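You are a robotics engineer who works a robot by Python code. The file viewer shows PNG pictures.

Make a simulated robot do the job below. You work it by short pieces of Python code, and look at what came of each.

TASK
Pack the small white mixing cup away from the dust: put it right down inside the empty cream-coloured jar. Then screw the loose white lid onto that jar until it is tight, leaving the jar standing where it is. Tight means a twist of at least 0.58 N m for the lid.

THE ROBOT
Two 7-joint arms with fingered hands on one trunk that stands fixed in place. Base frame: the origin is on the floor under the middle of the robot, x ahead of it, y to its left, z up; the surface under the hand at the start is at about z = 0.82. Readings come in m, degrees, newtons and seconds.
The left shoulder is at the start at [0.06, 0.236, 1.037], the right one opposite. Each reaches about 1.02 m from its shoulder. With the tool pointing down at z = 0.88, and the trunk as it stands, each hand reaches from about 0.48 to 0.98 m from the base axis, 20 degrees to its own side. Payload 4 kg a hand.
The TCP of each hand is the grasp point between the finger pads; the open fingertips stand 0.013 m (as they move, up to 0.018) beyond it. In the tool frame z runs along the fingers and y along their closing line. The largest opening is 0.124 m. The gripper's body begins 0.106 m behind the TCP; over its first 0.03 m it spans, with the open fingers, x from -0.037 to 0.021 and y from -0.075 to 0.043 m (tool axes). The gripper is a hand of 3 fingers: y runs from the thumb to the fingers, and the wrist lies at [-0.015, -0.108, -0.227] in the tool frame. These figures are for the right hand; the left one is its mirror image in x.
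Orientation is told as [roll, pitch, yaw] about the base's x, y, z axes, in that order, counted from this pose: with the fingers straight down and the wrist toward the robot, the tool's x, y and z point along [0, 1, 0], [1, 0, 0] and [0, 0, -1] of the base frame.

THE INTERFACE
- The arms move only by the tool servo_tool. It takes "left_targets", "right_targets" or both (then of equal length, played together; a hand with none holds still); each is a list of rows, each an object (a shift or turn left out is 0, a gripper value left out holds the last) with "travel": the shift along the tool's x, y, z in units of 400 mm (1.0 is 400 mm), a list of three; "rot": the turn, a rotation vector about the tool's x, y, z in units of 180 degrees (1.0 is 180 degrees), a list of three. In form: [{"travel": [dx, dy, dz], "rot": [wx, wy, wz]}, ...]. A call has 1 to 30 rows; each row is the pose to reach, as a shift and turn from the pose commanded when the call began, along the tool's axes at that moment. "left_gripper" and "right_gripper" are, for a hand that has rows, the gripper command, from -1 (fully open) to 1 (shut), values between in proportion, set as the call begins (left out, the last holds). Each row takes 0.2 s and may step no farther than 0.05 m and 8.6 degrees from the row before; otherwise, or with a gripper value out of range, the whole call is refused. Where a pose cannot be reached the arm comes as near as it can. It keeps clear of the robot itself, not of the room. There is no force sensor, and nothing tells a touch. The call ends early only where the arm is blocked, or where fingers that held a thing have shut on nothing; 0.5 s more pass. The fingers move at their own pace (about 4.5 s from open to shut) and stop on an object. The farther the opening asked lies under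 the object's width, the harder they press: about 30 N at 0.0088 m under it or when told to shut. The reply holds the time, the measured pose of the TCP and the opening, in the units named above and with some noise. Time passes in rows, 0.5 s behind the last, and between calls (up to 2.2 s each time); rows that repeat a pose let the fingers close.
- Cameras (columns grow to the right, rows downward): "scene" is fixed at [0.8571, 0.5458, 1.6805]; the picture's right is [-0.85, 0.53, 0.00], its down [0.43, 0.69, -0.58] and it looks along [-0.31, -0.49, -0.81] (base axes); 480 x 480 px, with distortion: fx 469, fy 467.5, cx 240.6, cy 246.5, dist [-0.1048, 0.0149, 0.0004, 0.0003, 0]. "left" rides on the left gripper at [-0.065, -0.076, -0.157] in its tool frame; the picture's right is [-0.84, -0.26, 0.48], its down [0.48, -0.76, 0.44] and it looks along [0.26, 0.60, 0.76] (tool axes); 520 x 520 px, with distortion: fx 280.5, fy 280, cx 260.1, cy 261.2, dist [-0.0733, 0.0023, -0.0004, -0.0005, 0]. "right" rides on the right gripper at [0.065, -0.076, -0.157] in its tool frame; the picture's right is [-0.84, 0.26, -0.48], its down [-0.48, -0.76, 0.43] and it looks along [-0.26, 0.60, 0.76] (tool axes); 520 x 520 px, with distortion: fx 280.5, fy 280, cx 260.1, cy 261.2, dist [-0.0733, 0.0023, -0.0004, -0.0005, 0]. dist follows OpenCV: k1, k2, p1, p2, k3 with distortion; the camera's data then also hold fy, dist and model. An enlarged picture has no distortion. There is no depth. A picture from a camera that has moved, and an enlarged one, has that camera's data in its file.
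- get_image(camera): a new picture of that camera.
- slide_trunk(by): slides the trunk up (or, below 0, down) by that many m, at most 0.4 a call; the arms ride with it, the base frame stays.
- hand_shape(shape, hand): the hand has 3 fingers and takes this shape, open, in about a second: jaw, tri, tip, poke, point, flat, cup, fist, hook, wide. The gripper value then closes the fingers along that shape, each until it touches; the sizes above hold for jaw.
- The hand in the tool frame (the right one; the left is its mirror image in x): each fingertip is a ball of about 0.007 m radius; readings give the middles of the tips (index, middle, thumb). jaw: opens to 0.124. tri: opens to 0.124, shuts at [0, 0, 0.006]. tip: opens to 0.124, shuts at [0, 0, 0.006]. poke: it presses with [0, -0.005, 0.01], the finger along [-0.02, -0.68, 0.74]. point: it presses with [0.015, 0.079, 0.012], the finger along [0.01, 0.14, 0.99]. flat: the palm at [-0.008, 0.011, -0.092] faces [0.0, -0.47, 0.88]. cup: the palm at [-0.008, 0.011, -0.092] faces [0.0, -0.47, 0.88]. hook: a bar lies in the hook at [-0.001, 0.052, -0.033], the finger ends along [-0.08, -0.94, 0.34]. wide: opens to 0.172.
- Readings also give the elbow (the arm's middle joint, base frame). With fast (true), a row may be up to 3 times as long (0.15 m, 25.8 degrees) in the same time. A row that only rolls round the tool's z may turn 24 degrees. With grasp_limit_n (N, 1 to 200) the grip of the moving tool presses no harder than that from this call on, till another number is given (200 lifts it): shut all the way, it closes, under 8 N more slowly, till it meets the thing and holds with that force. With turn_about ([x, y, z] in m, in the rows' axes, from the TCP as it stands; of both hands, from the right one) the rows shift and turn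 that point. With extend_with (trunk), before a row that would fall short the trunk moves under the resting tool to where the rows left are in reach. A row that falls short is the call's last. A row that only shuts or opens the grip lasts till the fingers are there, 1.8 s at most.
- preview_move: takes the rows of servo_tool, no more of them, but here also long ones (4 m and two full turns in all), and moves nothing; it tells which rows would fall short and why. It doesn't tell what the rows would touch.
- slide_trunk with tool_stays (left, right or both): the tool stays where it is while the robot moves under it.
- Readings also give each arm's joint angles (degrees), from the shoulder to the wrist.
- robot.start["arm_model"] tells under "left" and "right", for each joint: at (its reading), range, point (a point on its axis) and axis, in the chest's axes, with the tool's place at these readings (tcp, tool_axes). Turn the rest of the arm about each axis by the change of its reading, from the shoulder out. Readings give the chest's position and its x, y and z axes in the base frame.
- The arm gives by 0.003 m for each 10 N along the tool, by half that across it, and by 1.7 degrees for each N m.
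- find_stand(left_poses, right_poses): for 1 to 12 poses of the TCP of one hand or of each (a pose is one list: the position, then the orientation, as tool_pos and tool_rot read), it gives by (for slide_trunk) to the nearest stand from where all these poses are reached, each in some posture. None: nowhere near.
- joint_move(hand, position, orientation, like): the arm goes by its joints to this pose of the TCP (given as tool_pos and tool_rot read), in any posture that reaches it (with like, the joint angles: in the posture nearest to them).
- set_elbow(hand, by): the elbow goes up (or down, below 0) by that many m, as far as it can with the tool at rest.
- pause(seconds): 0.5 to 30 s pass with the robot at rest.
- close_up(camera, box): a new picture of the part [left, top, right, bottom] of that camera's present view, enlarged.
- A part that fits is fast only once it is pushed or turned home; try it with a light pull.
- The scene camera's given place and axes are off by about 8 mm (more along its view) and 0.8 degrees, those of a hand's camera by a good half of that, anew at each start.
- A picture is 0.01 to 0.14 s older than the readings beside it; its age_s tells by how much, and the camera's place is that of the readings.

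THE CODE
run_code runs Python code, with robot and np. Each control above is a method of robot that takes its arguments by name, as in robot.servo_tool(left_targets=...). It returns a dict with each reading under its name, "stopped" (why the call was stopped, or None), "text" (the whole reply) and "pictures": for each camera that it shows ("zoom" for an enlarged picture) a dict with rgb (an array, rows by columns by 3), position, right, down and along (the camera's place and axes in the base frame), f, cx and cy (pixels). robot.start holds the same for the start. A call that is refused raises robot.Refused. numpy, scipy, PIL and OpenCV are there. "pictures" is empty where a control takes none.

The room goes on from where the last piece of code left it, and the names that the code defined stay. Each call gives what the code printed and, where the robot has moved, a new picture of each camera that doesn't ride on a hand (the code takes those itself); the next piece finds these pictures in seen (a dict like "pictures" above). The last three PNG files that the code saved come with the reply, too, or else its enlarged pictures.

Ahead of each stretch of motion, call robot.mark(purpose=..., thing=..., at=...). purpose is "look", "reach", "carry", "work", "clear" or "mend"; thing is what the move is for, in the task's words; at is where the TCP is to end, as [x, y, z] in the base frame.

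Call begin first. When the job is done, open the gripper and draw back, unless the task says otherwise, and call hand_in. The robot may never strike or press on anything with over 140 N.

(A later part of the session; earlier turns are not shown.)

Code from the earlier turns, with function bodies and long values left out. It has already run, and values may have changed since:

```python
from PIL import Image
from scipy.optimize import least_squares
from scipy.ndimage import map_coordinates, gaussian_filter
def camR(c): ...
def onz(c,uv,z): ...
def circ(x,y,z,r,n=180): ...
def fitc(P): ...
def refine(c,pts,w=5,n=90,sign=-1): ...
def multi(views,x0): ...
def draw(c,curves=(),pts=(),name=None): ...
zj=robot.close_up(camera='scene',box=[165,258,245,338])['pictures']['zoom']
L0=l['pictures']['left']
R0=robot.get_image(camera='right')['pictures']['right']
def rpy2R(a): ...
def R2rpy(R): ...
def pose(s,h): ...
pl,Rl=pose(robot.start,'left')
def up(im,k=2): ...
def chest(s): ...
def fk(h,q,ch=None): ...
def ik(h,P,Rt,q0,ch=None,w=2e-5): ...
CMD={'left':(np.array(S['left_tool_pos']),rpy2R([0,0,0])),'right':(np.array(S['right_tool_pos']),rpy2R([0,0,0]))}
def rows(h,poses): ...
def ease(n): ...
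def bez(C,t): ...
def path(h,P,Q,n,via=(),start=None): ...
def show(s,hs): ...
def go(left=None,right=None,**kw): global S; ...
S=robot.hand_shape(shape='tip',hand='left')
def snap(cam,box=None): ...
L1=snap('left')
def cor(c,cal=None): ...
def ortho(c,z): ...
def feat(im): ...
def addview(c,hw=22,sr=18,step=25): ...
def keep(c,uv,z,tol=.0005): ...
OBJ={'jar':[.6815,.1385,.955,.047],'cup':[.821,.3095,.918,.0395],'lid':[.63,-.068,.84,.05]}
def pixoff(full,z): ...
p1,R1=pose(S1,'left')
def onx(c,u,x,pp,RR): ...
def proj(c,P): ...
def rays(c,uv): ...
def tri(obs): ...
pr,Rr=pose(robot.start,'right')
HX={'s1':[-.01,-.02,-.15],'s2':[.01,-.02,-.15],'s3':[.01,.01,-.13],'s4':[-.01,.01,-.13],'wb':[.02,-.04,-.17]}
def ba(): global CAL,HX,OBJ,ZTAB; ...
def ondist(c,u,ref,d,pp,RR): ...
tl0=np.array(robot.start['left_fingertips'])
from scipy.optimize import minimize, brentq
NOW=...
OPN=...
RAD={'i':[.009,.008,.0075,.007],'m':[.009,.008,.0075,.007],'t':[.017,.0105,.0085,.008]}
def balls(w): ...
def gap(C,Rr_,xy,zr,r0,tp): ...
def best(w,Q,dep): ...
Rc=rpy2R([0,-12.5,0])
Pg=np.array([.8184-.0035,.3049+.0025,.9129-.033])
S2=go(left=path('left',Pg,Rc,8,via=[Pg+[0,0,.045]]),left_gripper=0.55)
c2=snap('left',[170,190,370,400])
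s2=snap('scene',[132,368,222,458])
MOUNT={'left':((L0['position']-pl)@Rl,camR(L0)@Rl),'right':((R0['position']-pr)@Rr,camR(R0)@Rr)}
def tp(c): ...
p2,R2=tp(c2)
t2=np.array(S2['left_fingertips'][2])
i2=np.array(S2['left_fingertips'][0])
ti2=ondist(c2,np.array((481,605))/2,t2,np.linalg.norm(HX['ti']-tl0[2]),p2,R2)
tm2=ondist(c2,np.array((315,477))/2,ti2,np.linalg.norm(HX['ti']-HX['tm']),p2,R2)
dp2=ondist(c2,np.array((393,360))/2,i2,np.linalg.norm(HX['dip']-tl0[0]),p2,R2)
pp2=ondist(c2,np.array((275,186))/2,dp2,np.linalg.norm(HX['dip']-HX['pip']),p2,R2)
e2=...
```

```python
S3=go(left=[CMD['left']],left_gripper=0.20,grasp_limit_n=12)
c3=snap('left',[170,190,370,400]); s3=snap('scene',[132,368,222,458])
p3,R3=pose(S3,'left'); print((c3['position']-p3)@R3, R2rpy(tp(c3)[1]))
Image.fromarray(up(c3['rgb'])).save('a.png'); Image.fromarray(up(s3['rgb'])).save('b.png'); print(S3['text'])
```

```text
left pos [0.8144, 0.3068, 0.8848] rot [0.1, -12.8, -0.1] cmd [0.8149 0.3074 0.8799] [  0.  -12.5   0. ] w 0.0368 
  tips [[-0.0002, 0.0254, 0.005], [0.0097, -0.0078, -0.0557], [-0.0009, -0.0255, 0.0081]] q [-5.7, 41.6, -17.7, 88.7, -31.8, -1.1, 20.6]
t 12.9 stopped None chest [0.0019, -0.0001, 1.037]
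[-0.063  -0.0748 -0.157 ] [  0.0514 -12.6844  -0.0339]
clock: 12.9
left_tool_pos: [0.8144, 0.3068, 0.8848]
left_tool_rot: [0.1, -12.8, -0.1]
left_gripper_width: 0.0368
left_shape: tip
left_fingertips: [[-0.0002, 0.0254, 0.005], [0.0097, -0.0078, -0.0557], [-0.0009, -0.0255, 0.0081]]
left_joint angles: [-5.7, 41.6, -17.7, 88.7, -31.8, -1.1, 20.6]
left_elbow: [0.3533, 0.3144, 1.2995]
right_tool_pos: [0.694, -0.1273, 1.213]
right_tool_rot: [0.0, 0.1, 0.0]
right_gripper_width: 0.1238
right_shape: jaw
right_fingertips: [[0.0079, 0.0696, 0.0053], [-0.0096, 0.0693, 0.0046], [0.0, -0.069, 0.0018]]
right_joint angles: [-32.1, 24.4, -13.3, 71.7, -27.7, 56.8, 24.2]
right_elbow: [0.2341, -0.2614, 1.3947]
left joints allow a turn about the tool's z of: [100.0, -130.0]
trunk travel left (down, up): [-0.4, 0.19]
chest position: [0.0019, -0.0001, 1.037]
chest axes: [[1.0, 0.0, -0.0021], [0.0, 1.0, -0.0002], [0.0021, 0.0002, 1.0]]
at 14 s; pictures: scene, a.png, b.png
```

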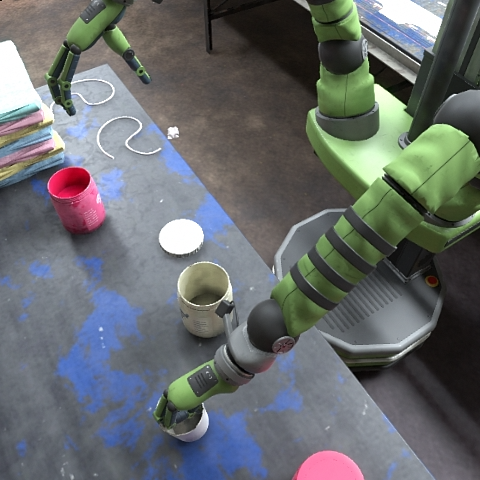

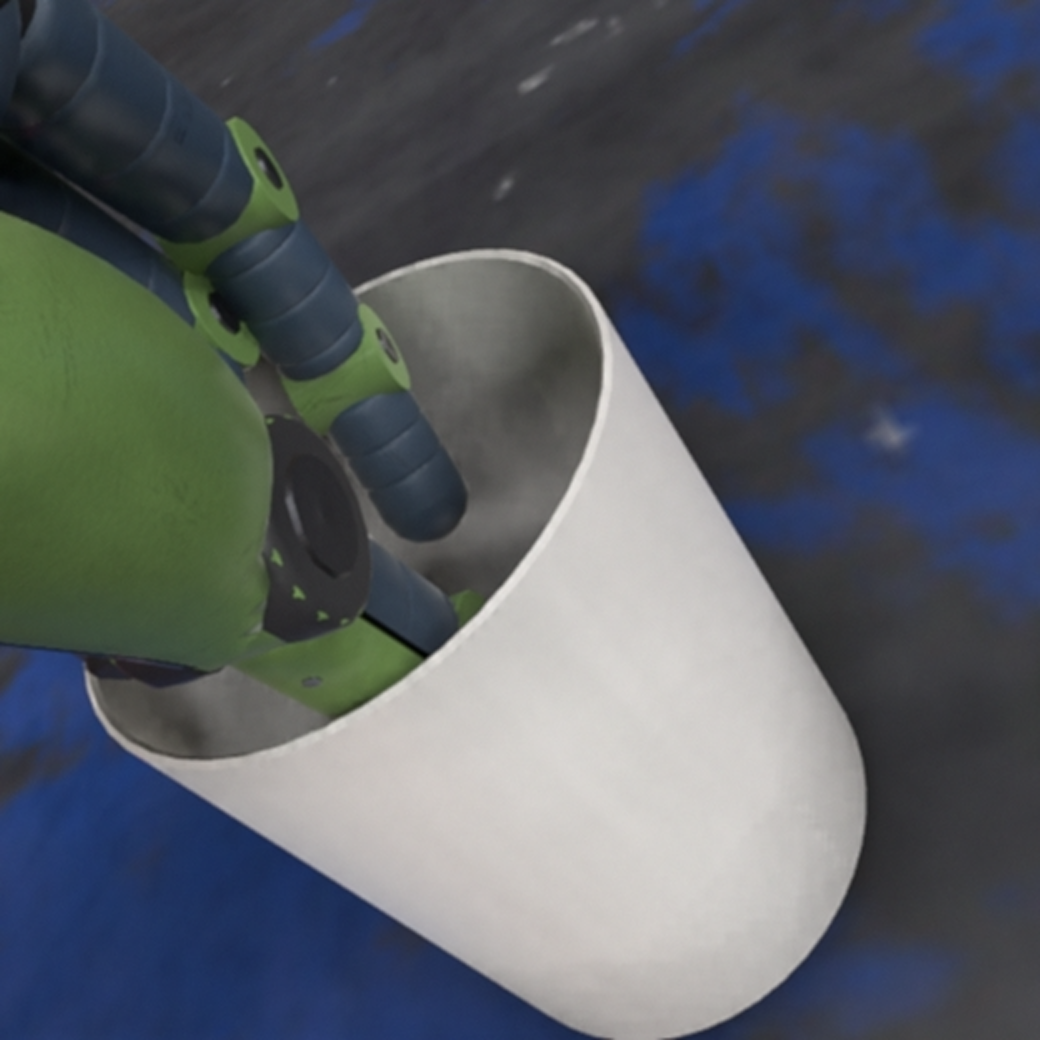

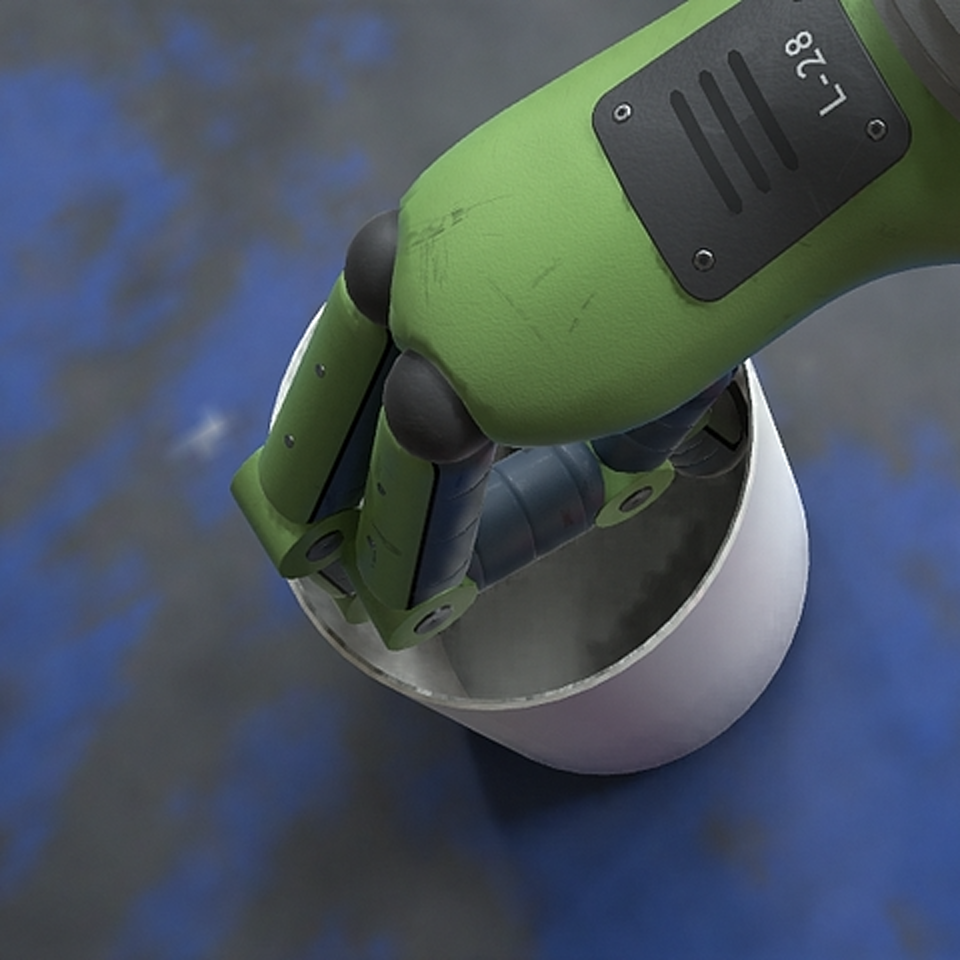

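```python
def at(c,P,Q):
    "hand picture with its camera placed from the tool pose P,Q"
    o,M=MOUNT[c['cam']]; d=dict(c); d['position']=P+Q@o; d['right'],d['down'],d['along']=M@Q.T; return d
def snapedge(c,pts,w=4):
    pts=np.array(pts,float); g=gaussian_filter(c['rgb'].astype(float).mean(2),.7); T=np.gradient(pts,axis=0); N=np.c_[T[:,1],-T[:,0]]; N/=np.linalg.norm(N,axis=1)[:,None]
    s=np.arange(-w,w+.01,.25); return np.array([p_+s[np.argmax(abs(np.gradient(gaussian_filter(map_coordinates(g,[p_[1]+s*n[1],p_[0]+s*n[0]],order=1),2))))]*n for p_,n in zip(pts,N)])
def cres(c,uv,C,n,rad):
    d=rays(c,uv); P=c['position']+d*(((C-c['position'])@n)/(d@n))[:,None]; return np.linalg.norm(P-C,axis=1)-rad
def cupfit(rims,bots,C0,rr=.0398,H=.0895,rb=.0337):
    def res(x):
        n=np.array([x[3],x[4],1]); n/=np.linalg.norm(n)
        return np.concatenate([cres(c,uv,x[:3],n,rr) for c,uv in rims]+[cres(c,uv,x[:3]-H*n,n,rb) for c,uv in bots])*1000
    s=least_squares(res,np.r_[C0,0,0],loss='soft_l1',f_scale=.3); n=np.r_[s.x[3:],1]; return s.x[:3],n/np.linalg.norm(n),np.std(s.fun)
rim3=np.array([(362,285),(420,260),(495,248),(555,260),(598,300),(615,370),(595,460),(545,552),(470,635),(390,702),(290,755),(205,772),(140,757),(98,720),(84,675)])/2
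bot3=np.array([(858,745),(866,810),(845,895),(795,970),(725,1022),(600,1033)])/2
rim3s=np.array([(318,308),(285,365),(270,418),(295,608),(345,668),(420,703),(500,711),(590,692),(670,635),(730,555),(756,460),(752,385)])/2
bot3s=np.array([(560,764),(620,773),(690,755),(755,705),(797,630),(808,555)])/2
c3c=cor(at(c3,p3,R3))
for a,b in [([(c3c,rim3)],[(c3c,bot3)]),([(cor(s3),rim3s)],[(cor(s3),bot3s)]),([(c3c,rim3),(cor(s3),rim3s)],[(c3c,bot3),(cor(s3),bot3s)])]:
    C3,n3,e=cupfit(a,b,OBJ['cup'][:3]); print(C3,n3,e,'tool',(C3-p3)@R3,n3@R3)
C3,n3,e=cupfit([(c3c,rim3)],[(c3c,bot3)],OBJ['cup'][:3]); Ct,nt=(C3-p3)@R3,n3@R3
i3=np.array(S3['left_fingertips'][0]); t3=np.array(S3['left_fingertips'][2])
dp3=ondist(at(c3,p3,R3),np.array((388,345))/2,i3,np.linalg.norm(HX['dip']-tl0[0]),p3,R3)+[.007,0,0]
for n_,v in [('ttip',t3),('itip',i3),('dip',dp3)]:
    a=(v-Ct)@nt; print(n_,v,'height',a,'radial',np.linalg.norm(v-Ct-a*nt),'wall',.0385+a*.068)
```

```text
[0.8218 0.3043 0.9143] [ 0.1054 -0.0091  0.9944] 0.15942555163740796 tool [-0.0024  0.0137 -0.0272] [-0.0073  0.3231 -0.9463]
[0.8226 0.3063 0.922 ] [ 0.119  -0.0061  0.9929] 0.29117019067826044 tool [-0.0004  0.0162 -0.0344] [-0.0043  0.336  -0.9418]
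[0.822  0.3043 0.9143] [ 0.1087 -0.0102  0.994 ] 0.4009345750891567 tool [-0.0025  0.0139 -0.027 ] [-0.0084  0.3263 -0.9452]
ttip [-0.0009 -0.0255  0.0081] height -0.046056230072158894 radial 0.025771261249366604 wall 0.03536817635509319
itip [-0.0002  0.0254  0.005 ] height -0.02668077784488793 radial 0.02151609957358366 wall 0.03668570710654762
dip [-0.003   0.0374 -0.0156] height -0.003279782867111401 radial 0.026076247032472365 wall 0.03827697476503642
at 14 s; pictures: none, as the robot has not moved
```

```python
JAR=OBJ['jar'][:3].copy()
robot.mark(purpose='carry',thing='small white mixing cup',at=[JAR[0]-.004,JAR[1]+.002,.891])
S4=go(left=path('left',Pg+[0,0,.025],Rc,4))
c4=snap('left',[170,190,370,400]); c4b=snap('left',[180,225,370,415]); s4=snap('scene',[132,368,222,458])
p4,R4=pose(S4,'left'); print((c4['position']-p4)@R4, R2rpy(tp(c4)[1]))
Image.fromarray(up(draw(c4,pts=np.r_[rim3,bot3]))).save('a.png'); Image.fromarray(up(s4['rgb'])).save('b.png')
```

```text
left pos [0.8133, 0.3076, 0.9054] rot [0.1, -12.4, -0.2] cmd [0.8149 0.3074 0.9049] [  0.  -12.5   0. ] w 0.0368 
  tips [[-0.0002, 0.0254, 0.005], [0.0097, -0.0078, -0.0557], [-0.0009, -0.0255, 0.0081]] q [-5.0, 39.5, -15.4, 88.1, -32.2, 2.4, 19.7]
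t 16.1 stopped None chest [0.0023, 0.0001, 1.0369]
[-0.0652 -0.0745 -0.1581] [  0.1645 -12.2499  -0.1678]
at 18 s; pictures: scene, a.png, b.png
```

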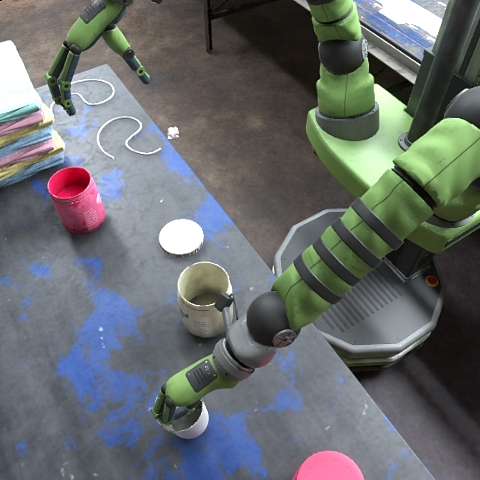

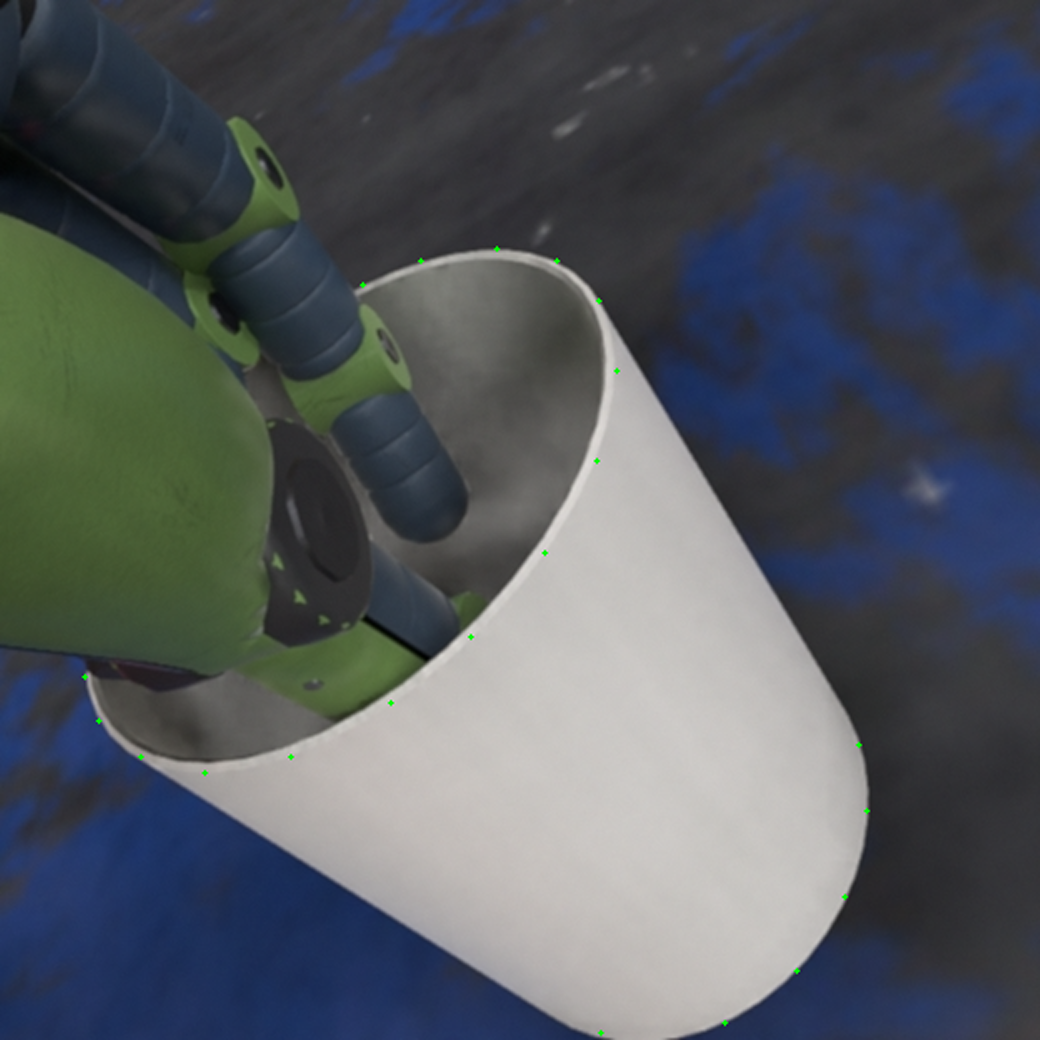

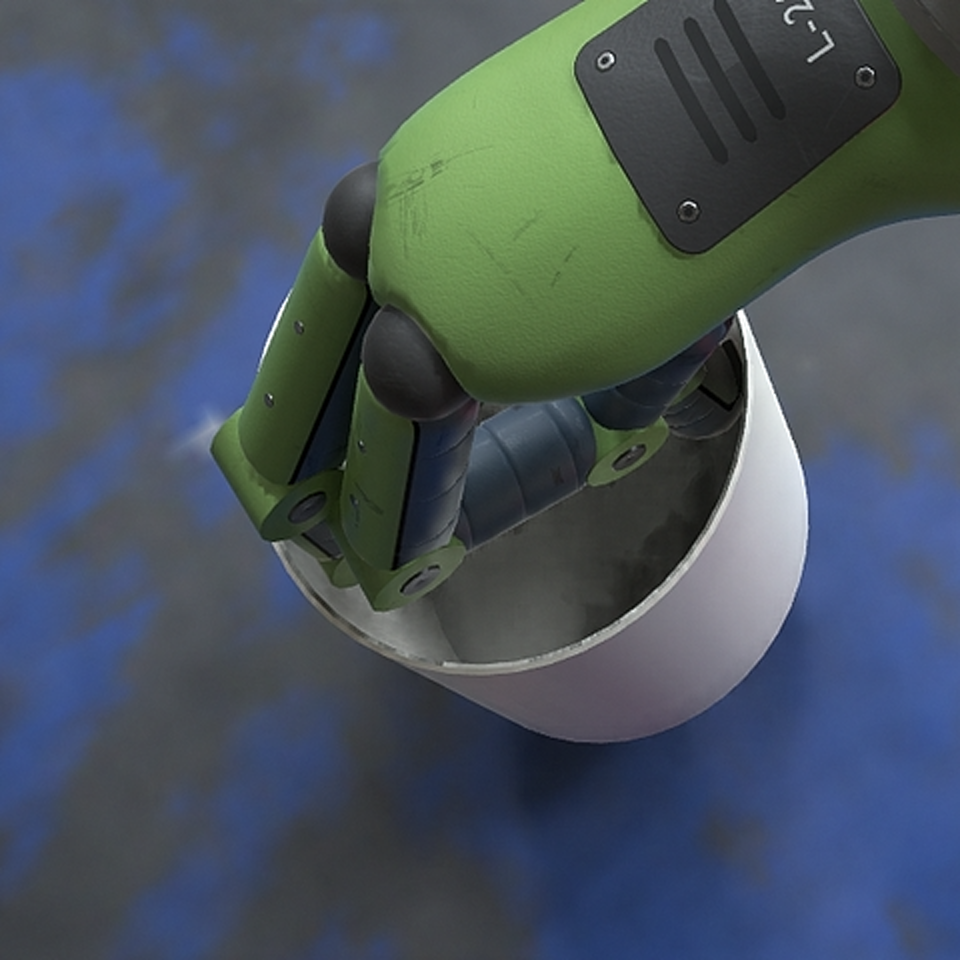

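```python
Bt=Ct-.0895*nt; bias=p4-CMD['left'][0]
Ph=JAR+[0,0,.016]-Rc@Bt-bias; print(Ph)
ps=path('left',Ph,Rc,15,via=[[.815,.307,1.06],[Ph[0]+.02,Ph[1]+.025,1.09]])
S5=go(left=ps)
L5=snap('left'); c5=snap('left',[170,190,370,400]); c5b=snap('left',[230,290,420,470]); s5=snap('scene',[150,235,260,345])
p5,R5=pose(S5,'left'); print((c5['position']-p5)@R5, R2rpy(tp(c5)[1]))
Image.fromarray(np.hstack([L5['rgb'],draw(c5,pts=np.r_[rim3,bot3])])).save('a.png'); Image.fromarray(up(s5['rgb'])).save('b.png')
Image.fromarray(up(draw(cor(at(c5b,p5,R5)),[circ(*OBJ['jar'])]))).save('c.png')
```

```text
[0.6807 0.1343 1.0254]
left pos [0.6803, 0.1342, 1.0276] rot [0.1, -12.4, -0.1] cmd [0.6807 0.1343 1.0254] [  0.  -12.5   0. ] w 0.0391 
  tips [[-0.0001, 0.0242, 0.0054], [0.009, -0.0073, -0.0571], [-0.0009, -0.0255, 0.0081]] q [-55.0, 27.6, -47.3, 109.3, -52.4, 9.8, 58.8]
t 23.5 stopped None chest [0.0018, -0.0004, 1.0365]
[-0.0658 -0.075  -0.157 ] [  0.2169 -12.3007  -0.1738]
at 26 s; pictures: scene, a.png, b.png, c.png
```

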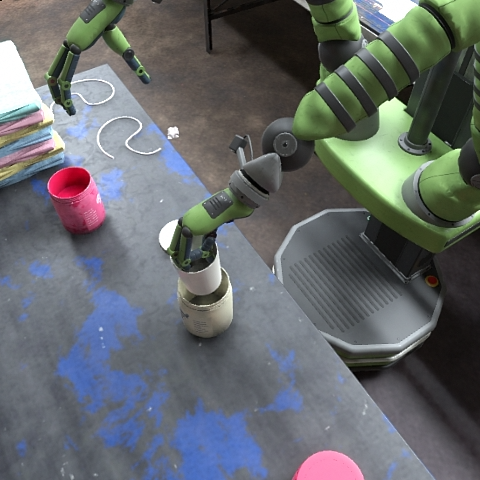

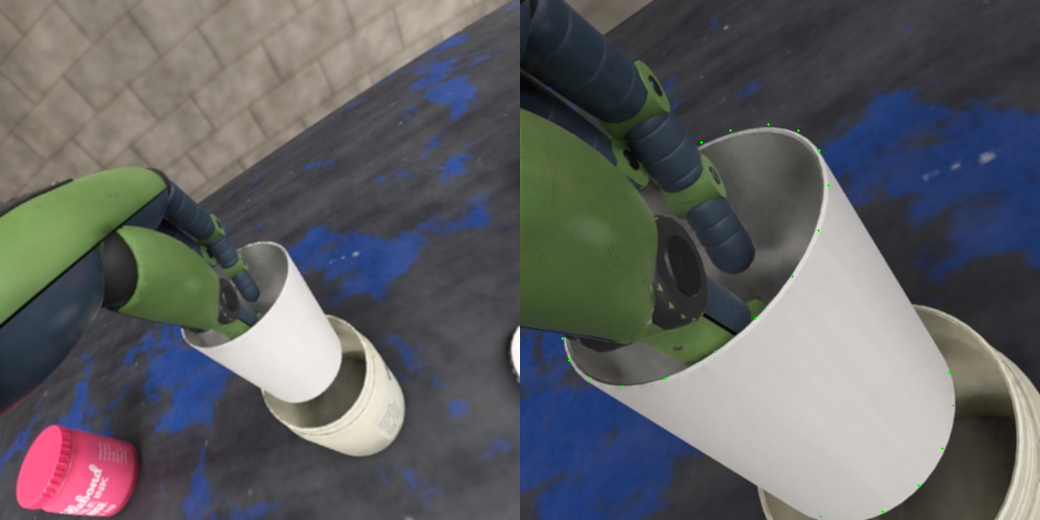

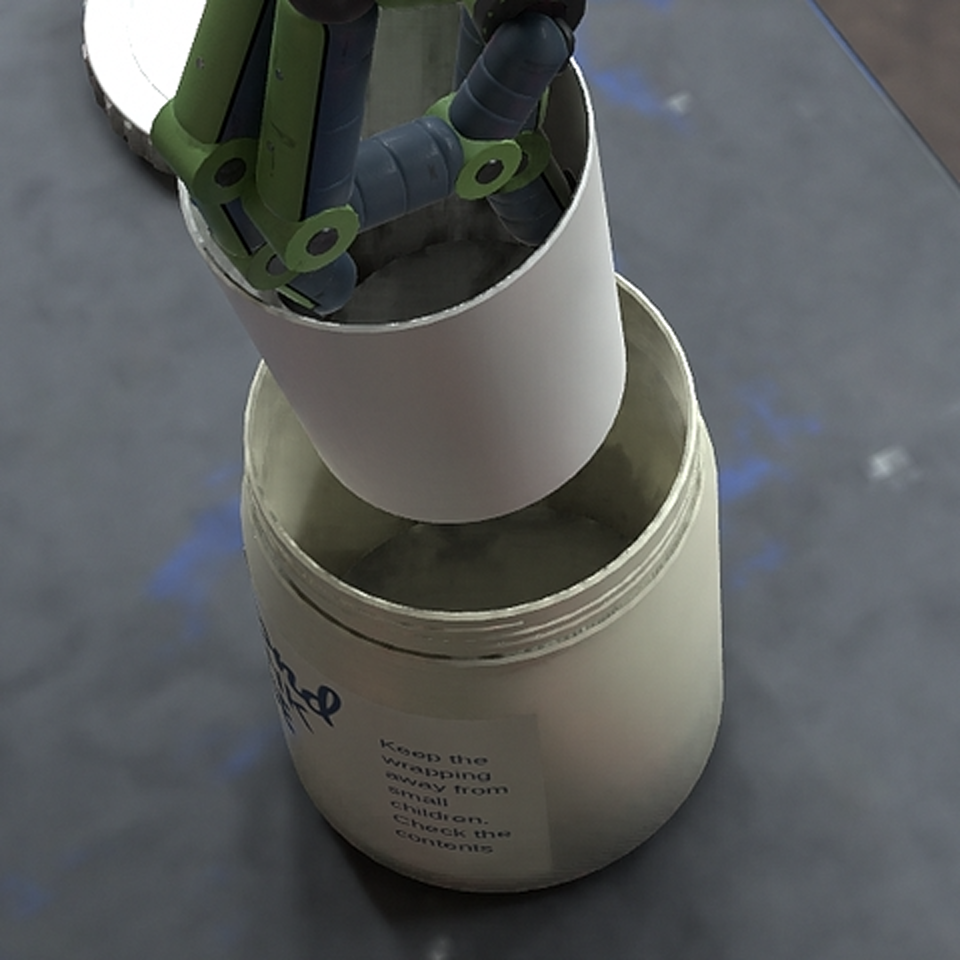

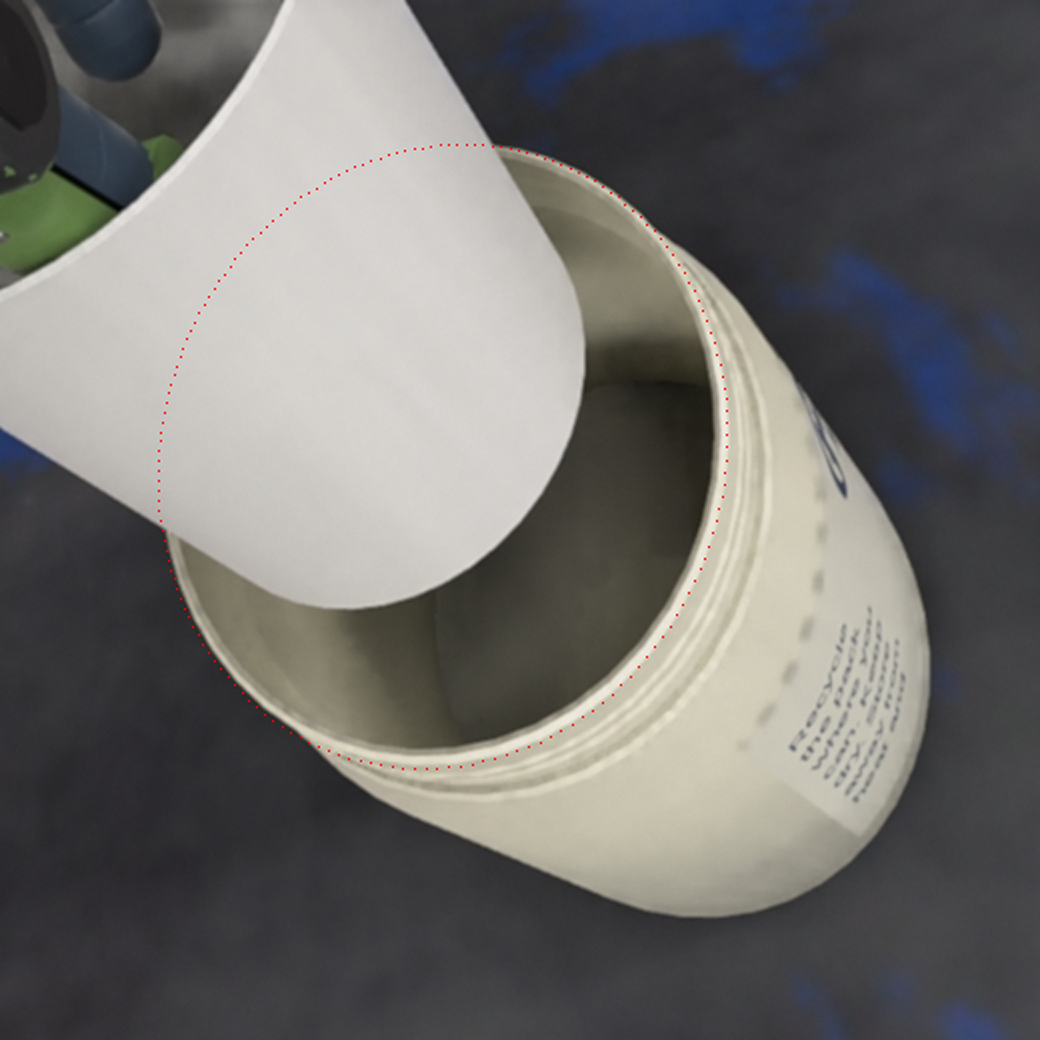

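```python
c5c=cor(at(c5,p5,R5)); c5bc=cor(at(c5b,p5,R5)); s5c=cor(s5)
rim5=snapedge(c5,rim3[[0,1,2,3,4]],5); rim5=np.r_[rim5,snapedge(c5,rim3[[12,13,14]],4)]; rim5b=np.array([(290,20),(245,100),(180,177),(100,243),(20,292)])/2
bot5=snapedge(c5b,np.array([(572,285),(585,350),(572,435),(530,510),(460,573),(380,606),(300,604)])/2,3)
jr5=np.array([(510,146),(570,165),(640,213),(700,300),(728,420),(712,540),(660,640),(580,718),(480,758),(400,760),(310,730),(230,660),(185,590),(167,540)])/2
rim5s=np.array([(177,180),(190,240),(240,302),(330,333),(420,324),(510,283),(578,205),(596,140),(585,80)])/2
bot5s=snapedge(s5,np.array([(345,480),(395,512),(460,523),(530,505),(590,460),(622,405)])/2,3)
jr5s=np.array([(258,367),(245,425),(262,510),(330,585),(450,620),(560,595),(655,515),(698,400),(680,335),(630,280)])/2
for nm,a,b,jj in [('hand',[(c5c,rim5),(c5bc,rim5b)],[(c5bc,bot5)],[(c5bc,jr5)]),('scene',[(s5c,rim5s)],[(s5c,bot5s)],[(s5c,jr5s)]),('both',[(c5c,rim5),(c5bc,rim5b),(s5c,rim5s)],[(c5bc,bot5),(s5c,bot5s)],[(c5bc,jr5),(s5c,jr5s)])]:
    C5,n5,e=cupfit(a,b,p5+R5@Ct)
    sj=least_squares(lambda x:np.concatenate([cres(c,uv,x,np.array([0,0,1.]),.0476) for c,uv in jj])*1000,JAR)
    print(nm,C5,n5,round(e,2),'tool',(C5-p5)@R5,n5@R5,'bottom',C5-.0895*n5,'jar',sj.x,np.std(sj.fun).round(2))
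```

```text
hand [0.6871 0.1315 1.0564] [ 0.1077 -0.0099  0.9941] 0.25 tool [-0.0026  0.0128 -0.0267] [-0.008   0.3187 -0.9478] bottom [0.6774 0.1324 0.9674] jar [0.6774 0.1322 0.9494] 0.31
scene [0.6889 0.1356 1.0633] [ 0.1144 -0.0037  0.9934] 0.29 tool [ 0.0015  0.016  -0.033 ] [-0.0019  0.3251 -0.9457] bottom [0.6786 0.136  0.9744] jar [0.6775 0.134  0.9543] 0.7
both [0.6871 0.1316 1.0564] [ 0.1089 -0.0098  0.994 ] 0.32 tool [-0.0026  0.0128 -0.0267] [-0.008   0.3198 -0.9475] bottom [0.6773 0.1324 0.9675] jar [0.6768 0.132  0.9505] 0.57
at 26 s; pictures: none, as the robot has not moved
```

```python
Ct,nt=(C5-p5)@R5,n5@R5; JX=np.array([.677,.1322]); bias=p5-CMD['left'][0]; print(bias)
ps=[]
for t in ease(14):
    z=C5[2]+(.922-C5[2])*t; Q=rpy2R([0,-12.5+t,0])
    xy=[np.interp(z,[.922,.95,C5[2]],[JX[k]+(.002,0)[k],JX[k],C5[k]]) for k in (0,1)]
    ps.append((np.r_[xy,z]-Q@Ct-bias,Q))
robot.mark(purpose='carry',thing='small white mixing cup',at=ps[-1][0].tolist())
S6=go(left=ps); p6,R6=pose(S6,'left'); print('err',p6-CMD['left'][0])
c6=snap('left',[170,190,370,400]); c6b=snap('left',[130,170,410,450]); s6=snap('scene',[150,235,260,345])
Image.fromarray(up(np.hstack([draw(c6,pts=rim5),c6b['rgb']]),1.7)).save('a.png'); Image.fromarray(up(draw(s6,pts=jr5s))).save('b.png')
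```

```text
[-0.0004 -0.0001  0.0022]
left pos [0.6702, 0.1352, 0.8917] rot [0.0, -11.6, -0.2] cmd [0.6722 0.1349 0.891 ] [  0.  -11.5   0. ] w 0.0397 
  tips [[-0.0001, 0.0242, 0.0054], [0.009, -0.0073, -0.0571], [0.0004, -0.0259, 0.0081]] q [-60.4, 52.8, -64.2, 117.1, -43.1, -17.8, 65.8]
t 30.5 stopped None chest [0.0018, -0.0009, 1.0366]
err [-0.002   0.0003  0.0007]
at 32 s; pictures: scene, a.png, b.png
```

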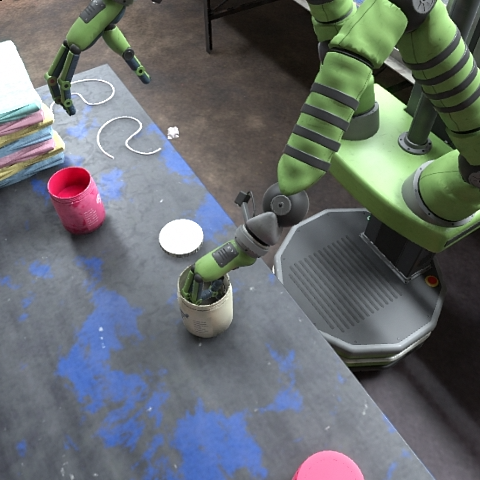

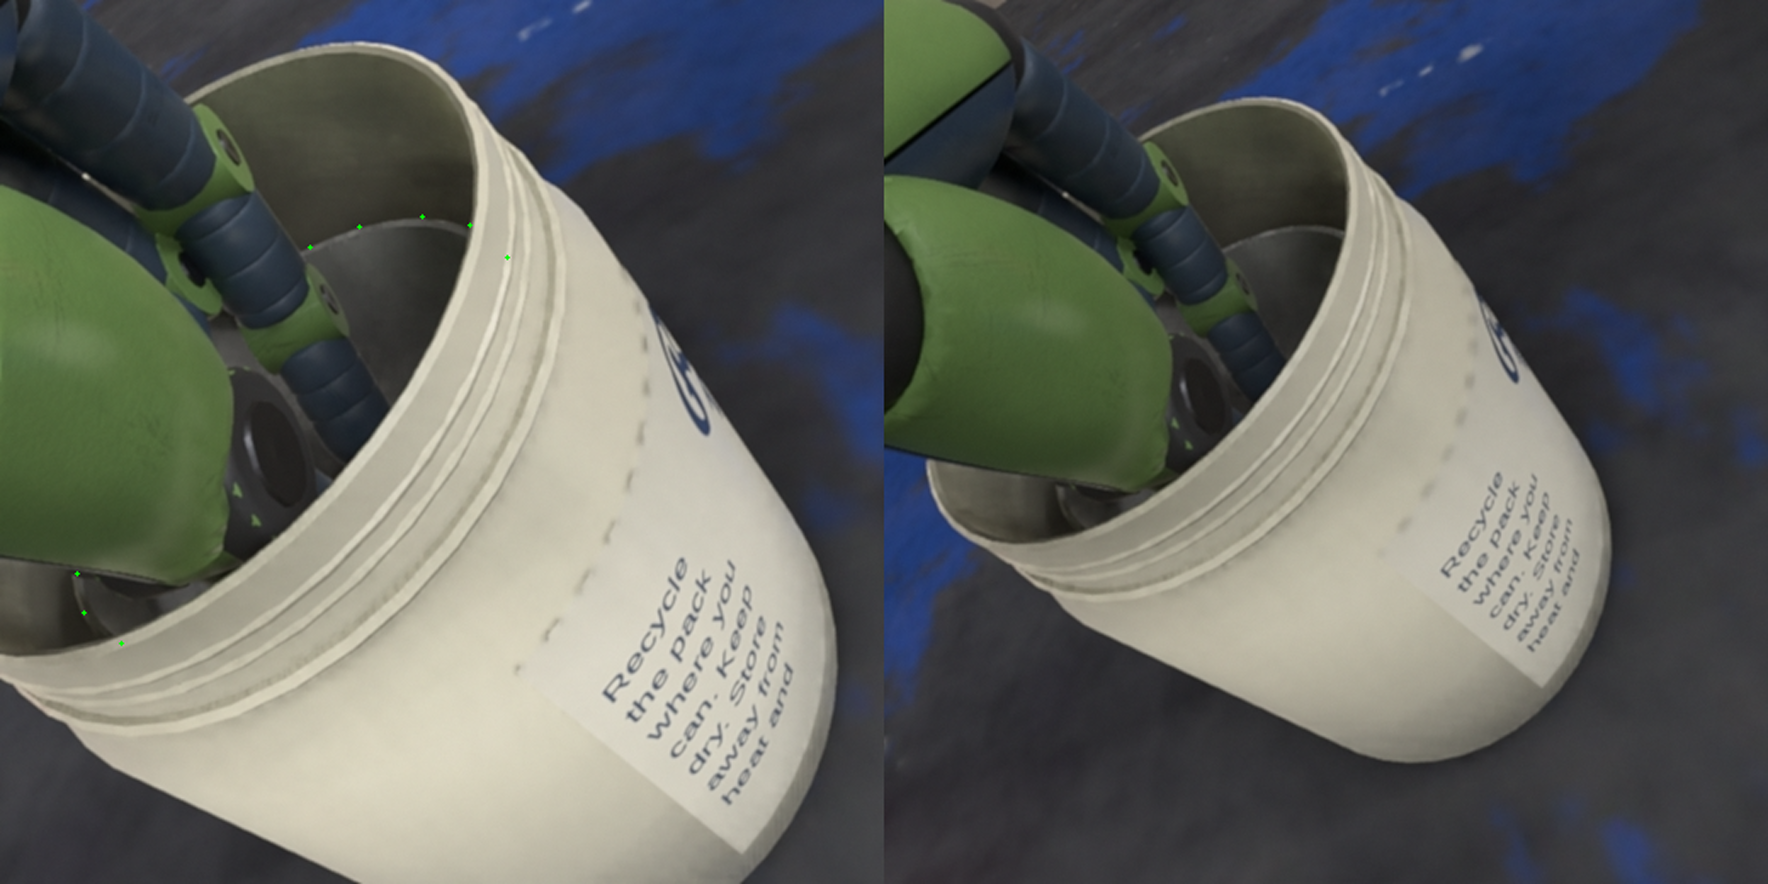

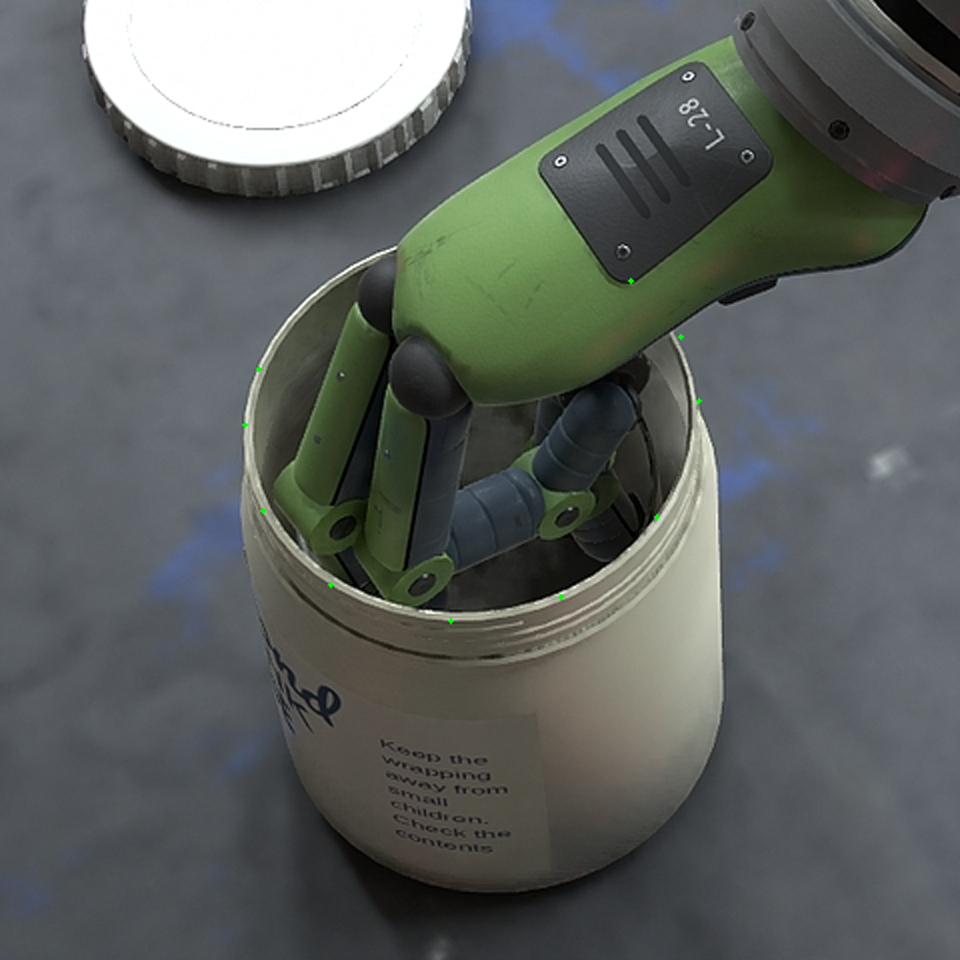

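```python
def sideR(phi,tilt):
    f,t=np.radians([phi,tilt]); z=np.array([np.cos(f)*np.cos(t),np.sin(f)*np.cos(t),-np.sin(t)]); y=np.array([-np.sin(f),np.cos(f),0]); return np.c_[np.cross(y,z),y,z]
for phi in (-55,-70,-85):
    Qh=sideR(phi,16); Phold=np.r_[JX,.872]-Qh@np.array([0,.0075,-.017]); Ppre=Phold-Qh@np.array([0,-.015,.085])
    up1=(CMD['left'][0]+[0,0,.10],CMD['left'][1])
    ps=path('left',*up1,6)+path('left',Ppre,Qh,20,via=[up1[0]+[-.02,.10,.03]],start=up1)
    q=S['left_joint angles']
    for i,(P,Q) in enumerate(ps):
        q,e=ik('left',P,Q,q)
        if i%5==0: print(phi,i,q.round(0),round(e,4),'elbow',fk('left',q)[2][3].round(2),'wrist',fk('left',q)[2][5].round(2))
    print(robot.preview_move(left_targets=rows('left',ps))['text'])
# jar body radius
cv_=[circ(*JX,z,rr) for z,rr in [(.92,.052),(.88,.052),(.835,.052)]]
Image.fromarray(up(np.hstack([np.pad(draw(cor(zj),cv_),((0,40),(0,0),(0,0))),draw(c5bc,cv_)]),1.6)).save('a.png')
```

```text
-55 0 [-60.  52. -63. 116. -44. -16.  66.] 0.0 elbow [0.25 0.07 1.35] wrist [0.52 0.15 1.1 ]
-55 5 [-57.  33. -53. 112. -53.   3.  63.] 0.0 elbow [0.21 0.17 1.4 ] wrist [0.52 0.15 1.19]
-55 10 [-55.  28. -55. 117. -50.  -6.  65.] 0.0 elbow [0.21 0.21 1.41] wrist [0.51 0.21 1.19]
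-55 15 [-41.  25. -53. 125. -45. -29.  73.] 0.0 elbow [0.22 0.26 1.4 ] wrist [0.47 0.3  1.12]
-55 20 [-24.  36. -44. 131. -35. -60.  83.] 0.0 elbow [0.31 0.26 1.35] wrist [0.44 0.32 1.01]
-55 25 [-17.  45. -37. 131. -29. -74.  88.] 0.0 elbow [0.36 0.26 1.3 ] wrist [0.43 0.31 0.94]
every row is in reach
left fingertips at the last pose, as now bent (base frame): [[0.667, 0.2, 0.891], [0.605, 0.232, 0.899], [0.627, 0.168, 0.891]]
-70 0 [-60.  52. -63. 116. -44. -16.  66.] 0.0 elbow [0.25 0.07 1.35] wrist [0.52 0.15 1.1 ]
-70 5 [-57.  33. -53. 112. -53.   3.  63.] 0.0 elbow [0.21 0.17 1.4 ] wrist [0.52 0.15 1.19]
-70 10 [-46.  24. -45. 115. -53.  -2.  63.] 0.0 elbow [0.21 0.24 1.41] wrist [0.51 0.21 1.19]
-70 15 [-20.  20. -31. 119. -64. -24.  81.] 0.0 elbow [0.23 0.32 1.39] wrist [0.5  0.32 1.13]
-70 20 [ -5.  33. -27. 121. -58. -53.  88.] 0.0 elbow [0.3  0.34 1.34] wrist [0.49 0.37 1.01]
-70 25 [  1.  41. -23. 119. -54. -65.  90.] 0.0 elbow [0.35 0.35 1.29] wrist [0.48 0.37 0.94]
every row is in reach
left fingertips at the last pose, as now bent (base frame): [[0.685, 0.2, 0.891], [0.634, 0.247, 0.899], [0.638, 0.179, 0.891]]
-85 0 [-60.  52. -63. 116. -44. -16.  66.] 0.0 elbow [0.25 0.07 1.35] wrist [0.52 0.15 1.1 ]
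-85 5 [-57.  33. -53. 112. -53.   3.  63.] 0.0 elbow [0.21 0.17 1.4 ] wrist [0.52 0.15 1.19]
-85 10 [-35.  21. -32. 114. -53.   2.  58.] 0.0 elbow [0.22 0.28 1.4 ] wrist [0.52 0.22 1.19]
-85 15 [ 49.  29.  52. 113. -42.   4.  37.] 0.0 elbow [0.22 0.48 1.3 ] wrist [0.53 0.34 1.14]
-85 20 [ 68.  62.  72. 109. -42.   9.  27.] 0.0 elbow [0.23 0.59 1.1 ] wrist [0.54 0.4  1.01]
-85 25 [ 70.  78.  76. 105. -42.  13.  21.] 0.0 elbow [0.23 0.59 0.98] wrist [0.55 0.41 0.94]
every row is in reach
left fingertips at the last pose, as now bent (base frame): [[0.702, 0.195, 0.891], [0.665, 0.254, 0.899], [0.652, 0.188, 0.891]]
at 36 s; pictures: scene, a.png
```

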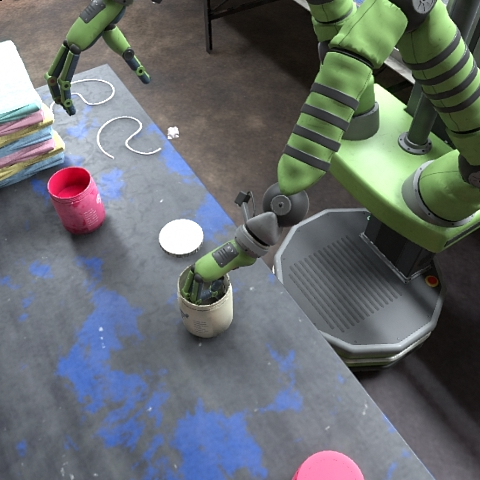

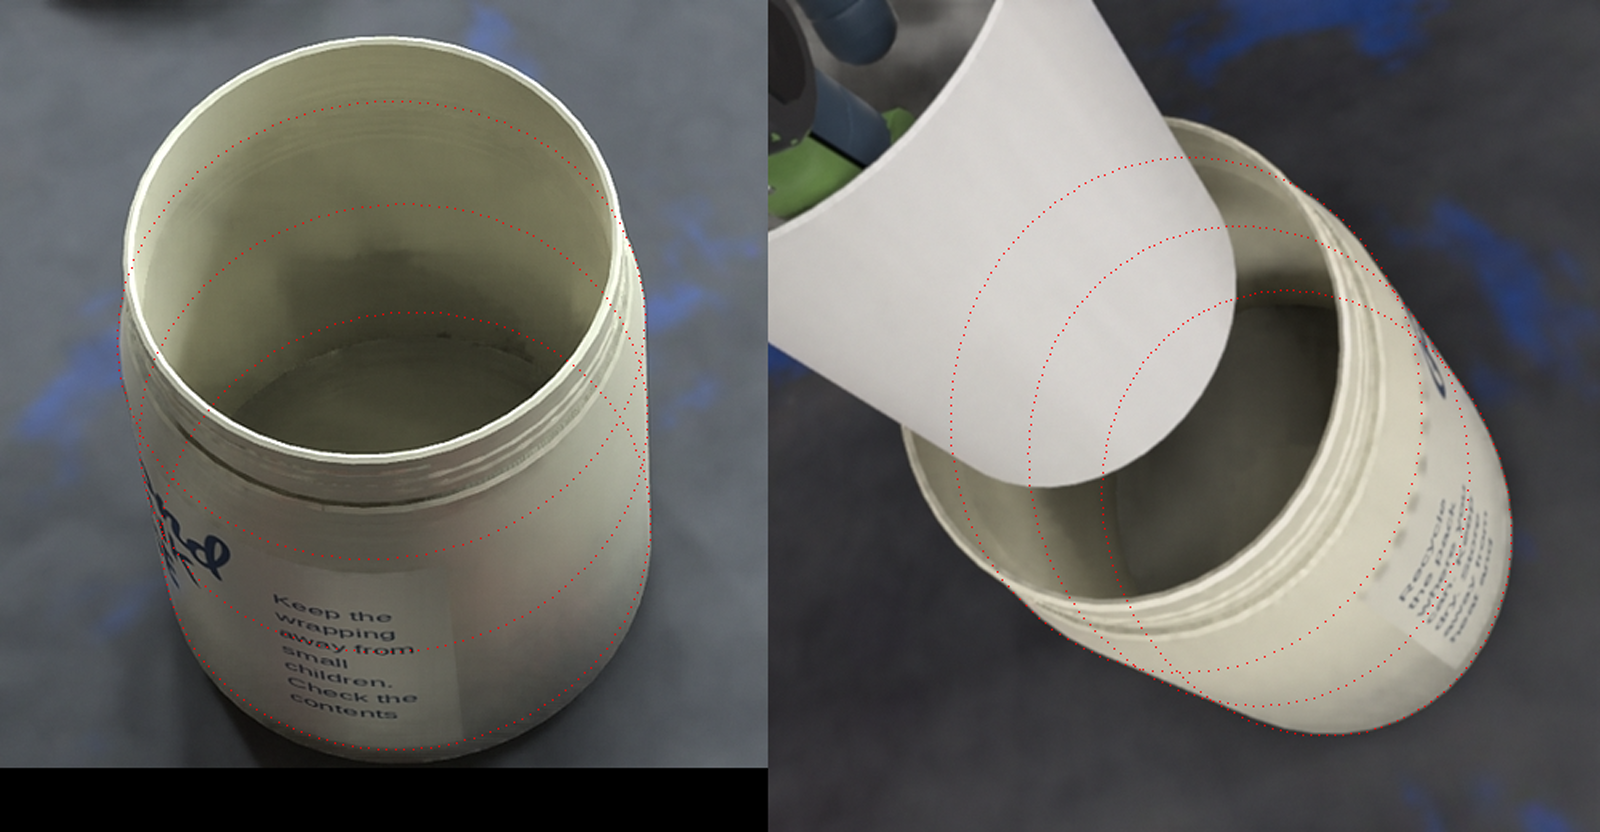

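```python
P0,Q0=CMD['left']; dn=(P0+[0.0005,0,-.0015],Q0); Pup=P0+[0,0,.105]
robot.mark(purpose='clear',thing='small white mixing cup',at=Pup.tolist())
S7=go(left=path('left',*dn,6)+path('left',Pup,Q0,8,start=dn),left_gripper=0.7)
p7,R7=pose(S7,'left')
c7=snap('left',[190,240,410,460]); s7=snap('scene',[150,235,260,345])
Image.fromarray(up(c7['rgb'],1.7)).save('a.png'); Image.fromarray(up(draw(s7,pts=jr5s))).save('b.png')
```

```text
left pos [0.6727, 0.1357, 0.9969] rot [-0.1, -11.6, -0.2] cmd [0.6722 0.1349 0.996 ] [  0.  -11.5   0. ] w 0.0159 
  tips [[0.0002, 0.0161, 0.005], [0.0092, -0.0067, -0.0563], [-0.0009, -0.0143, 0.008]] q [-57.8, 31.6, -52.8, 112.4, -52.7, 3.9, 61.9]
t 41.0 stopped None chest [0.0017, -0.0007, 1.0366]
at 41 s; pictures: scene, a.png, b.png
```

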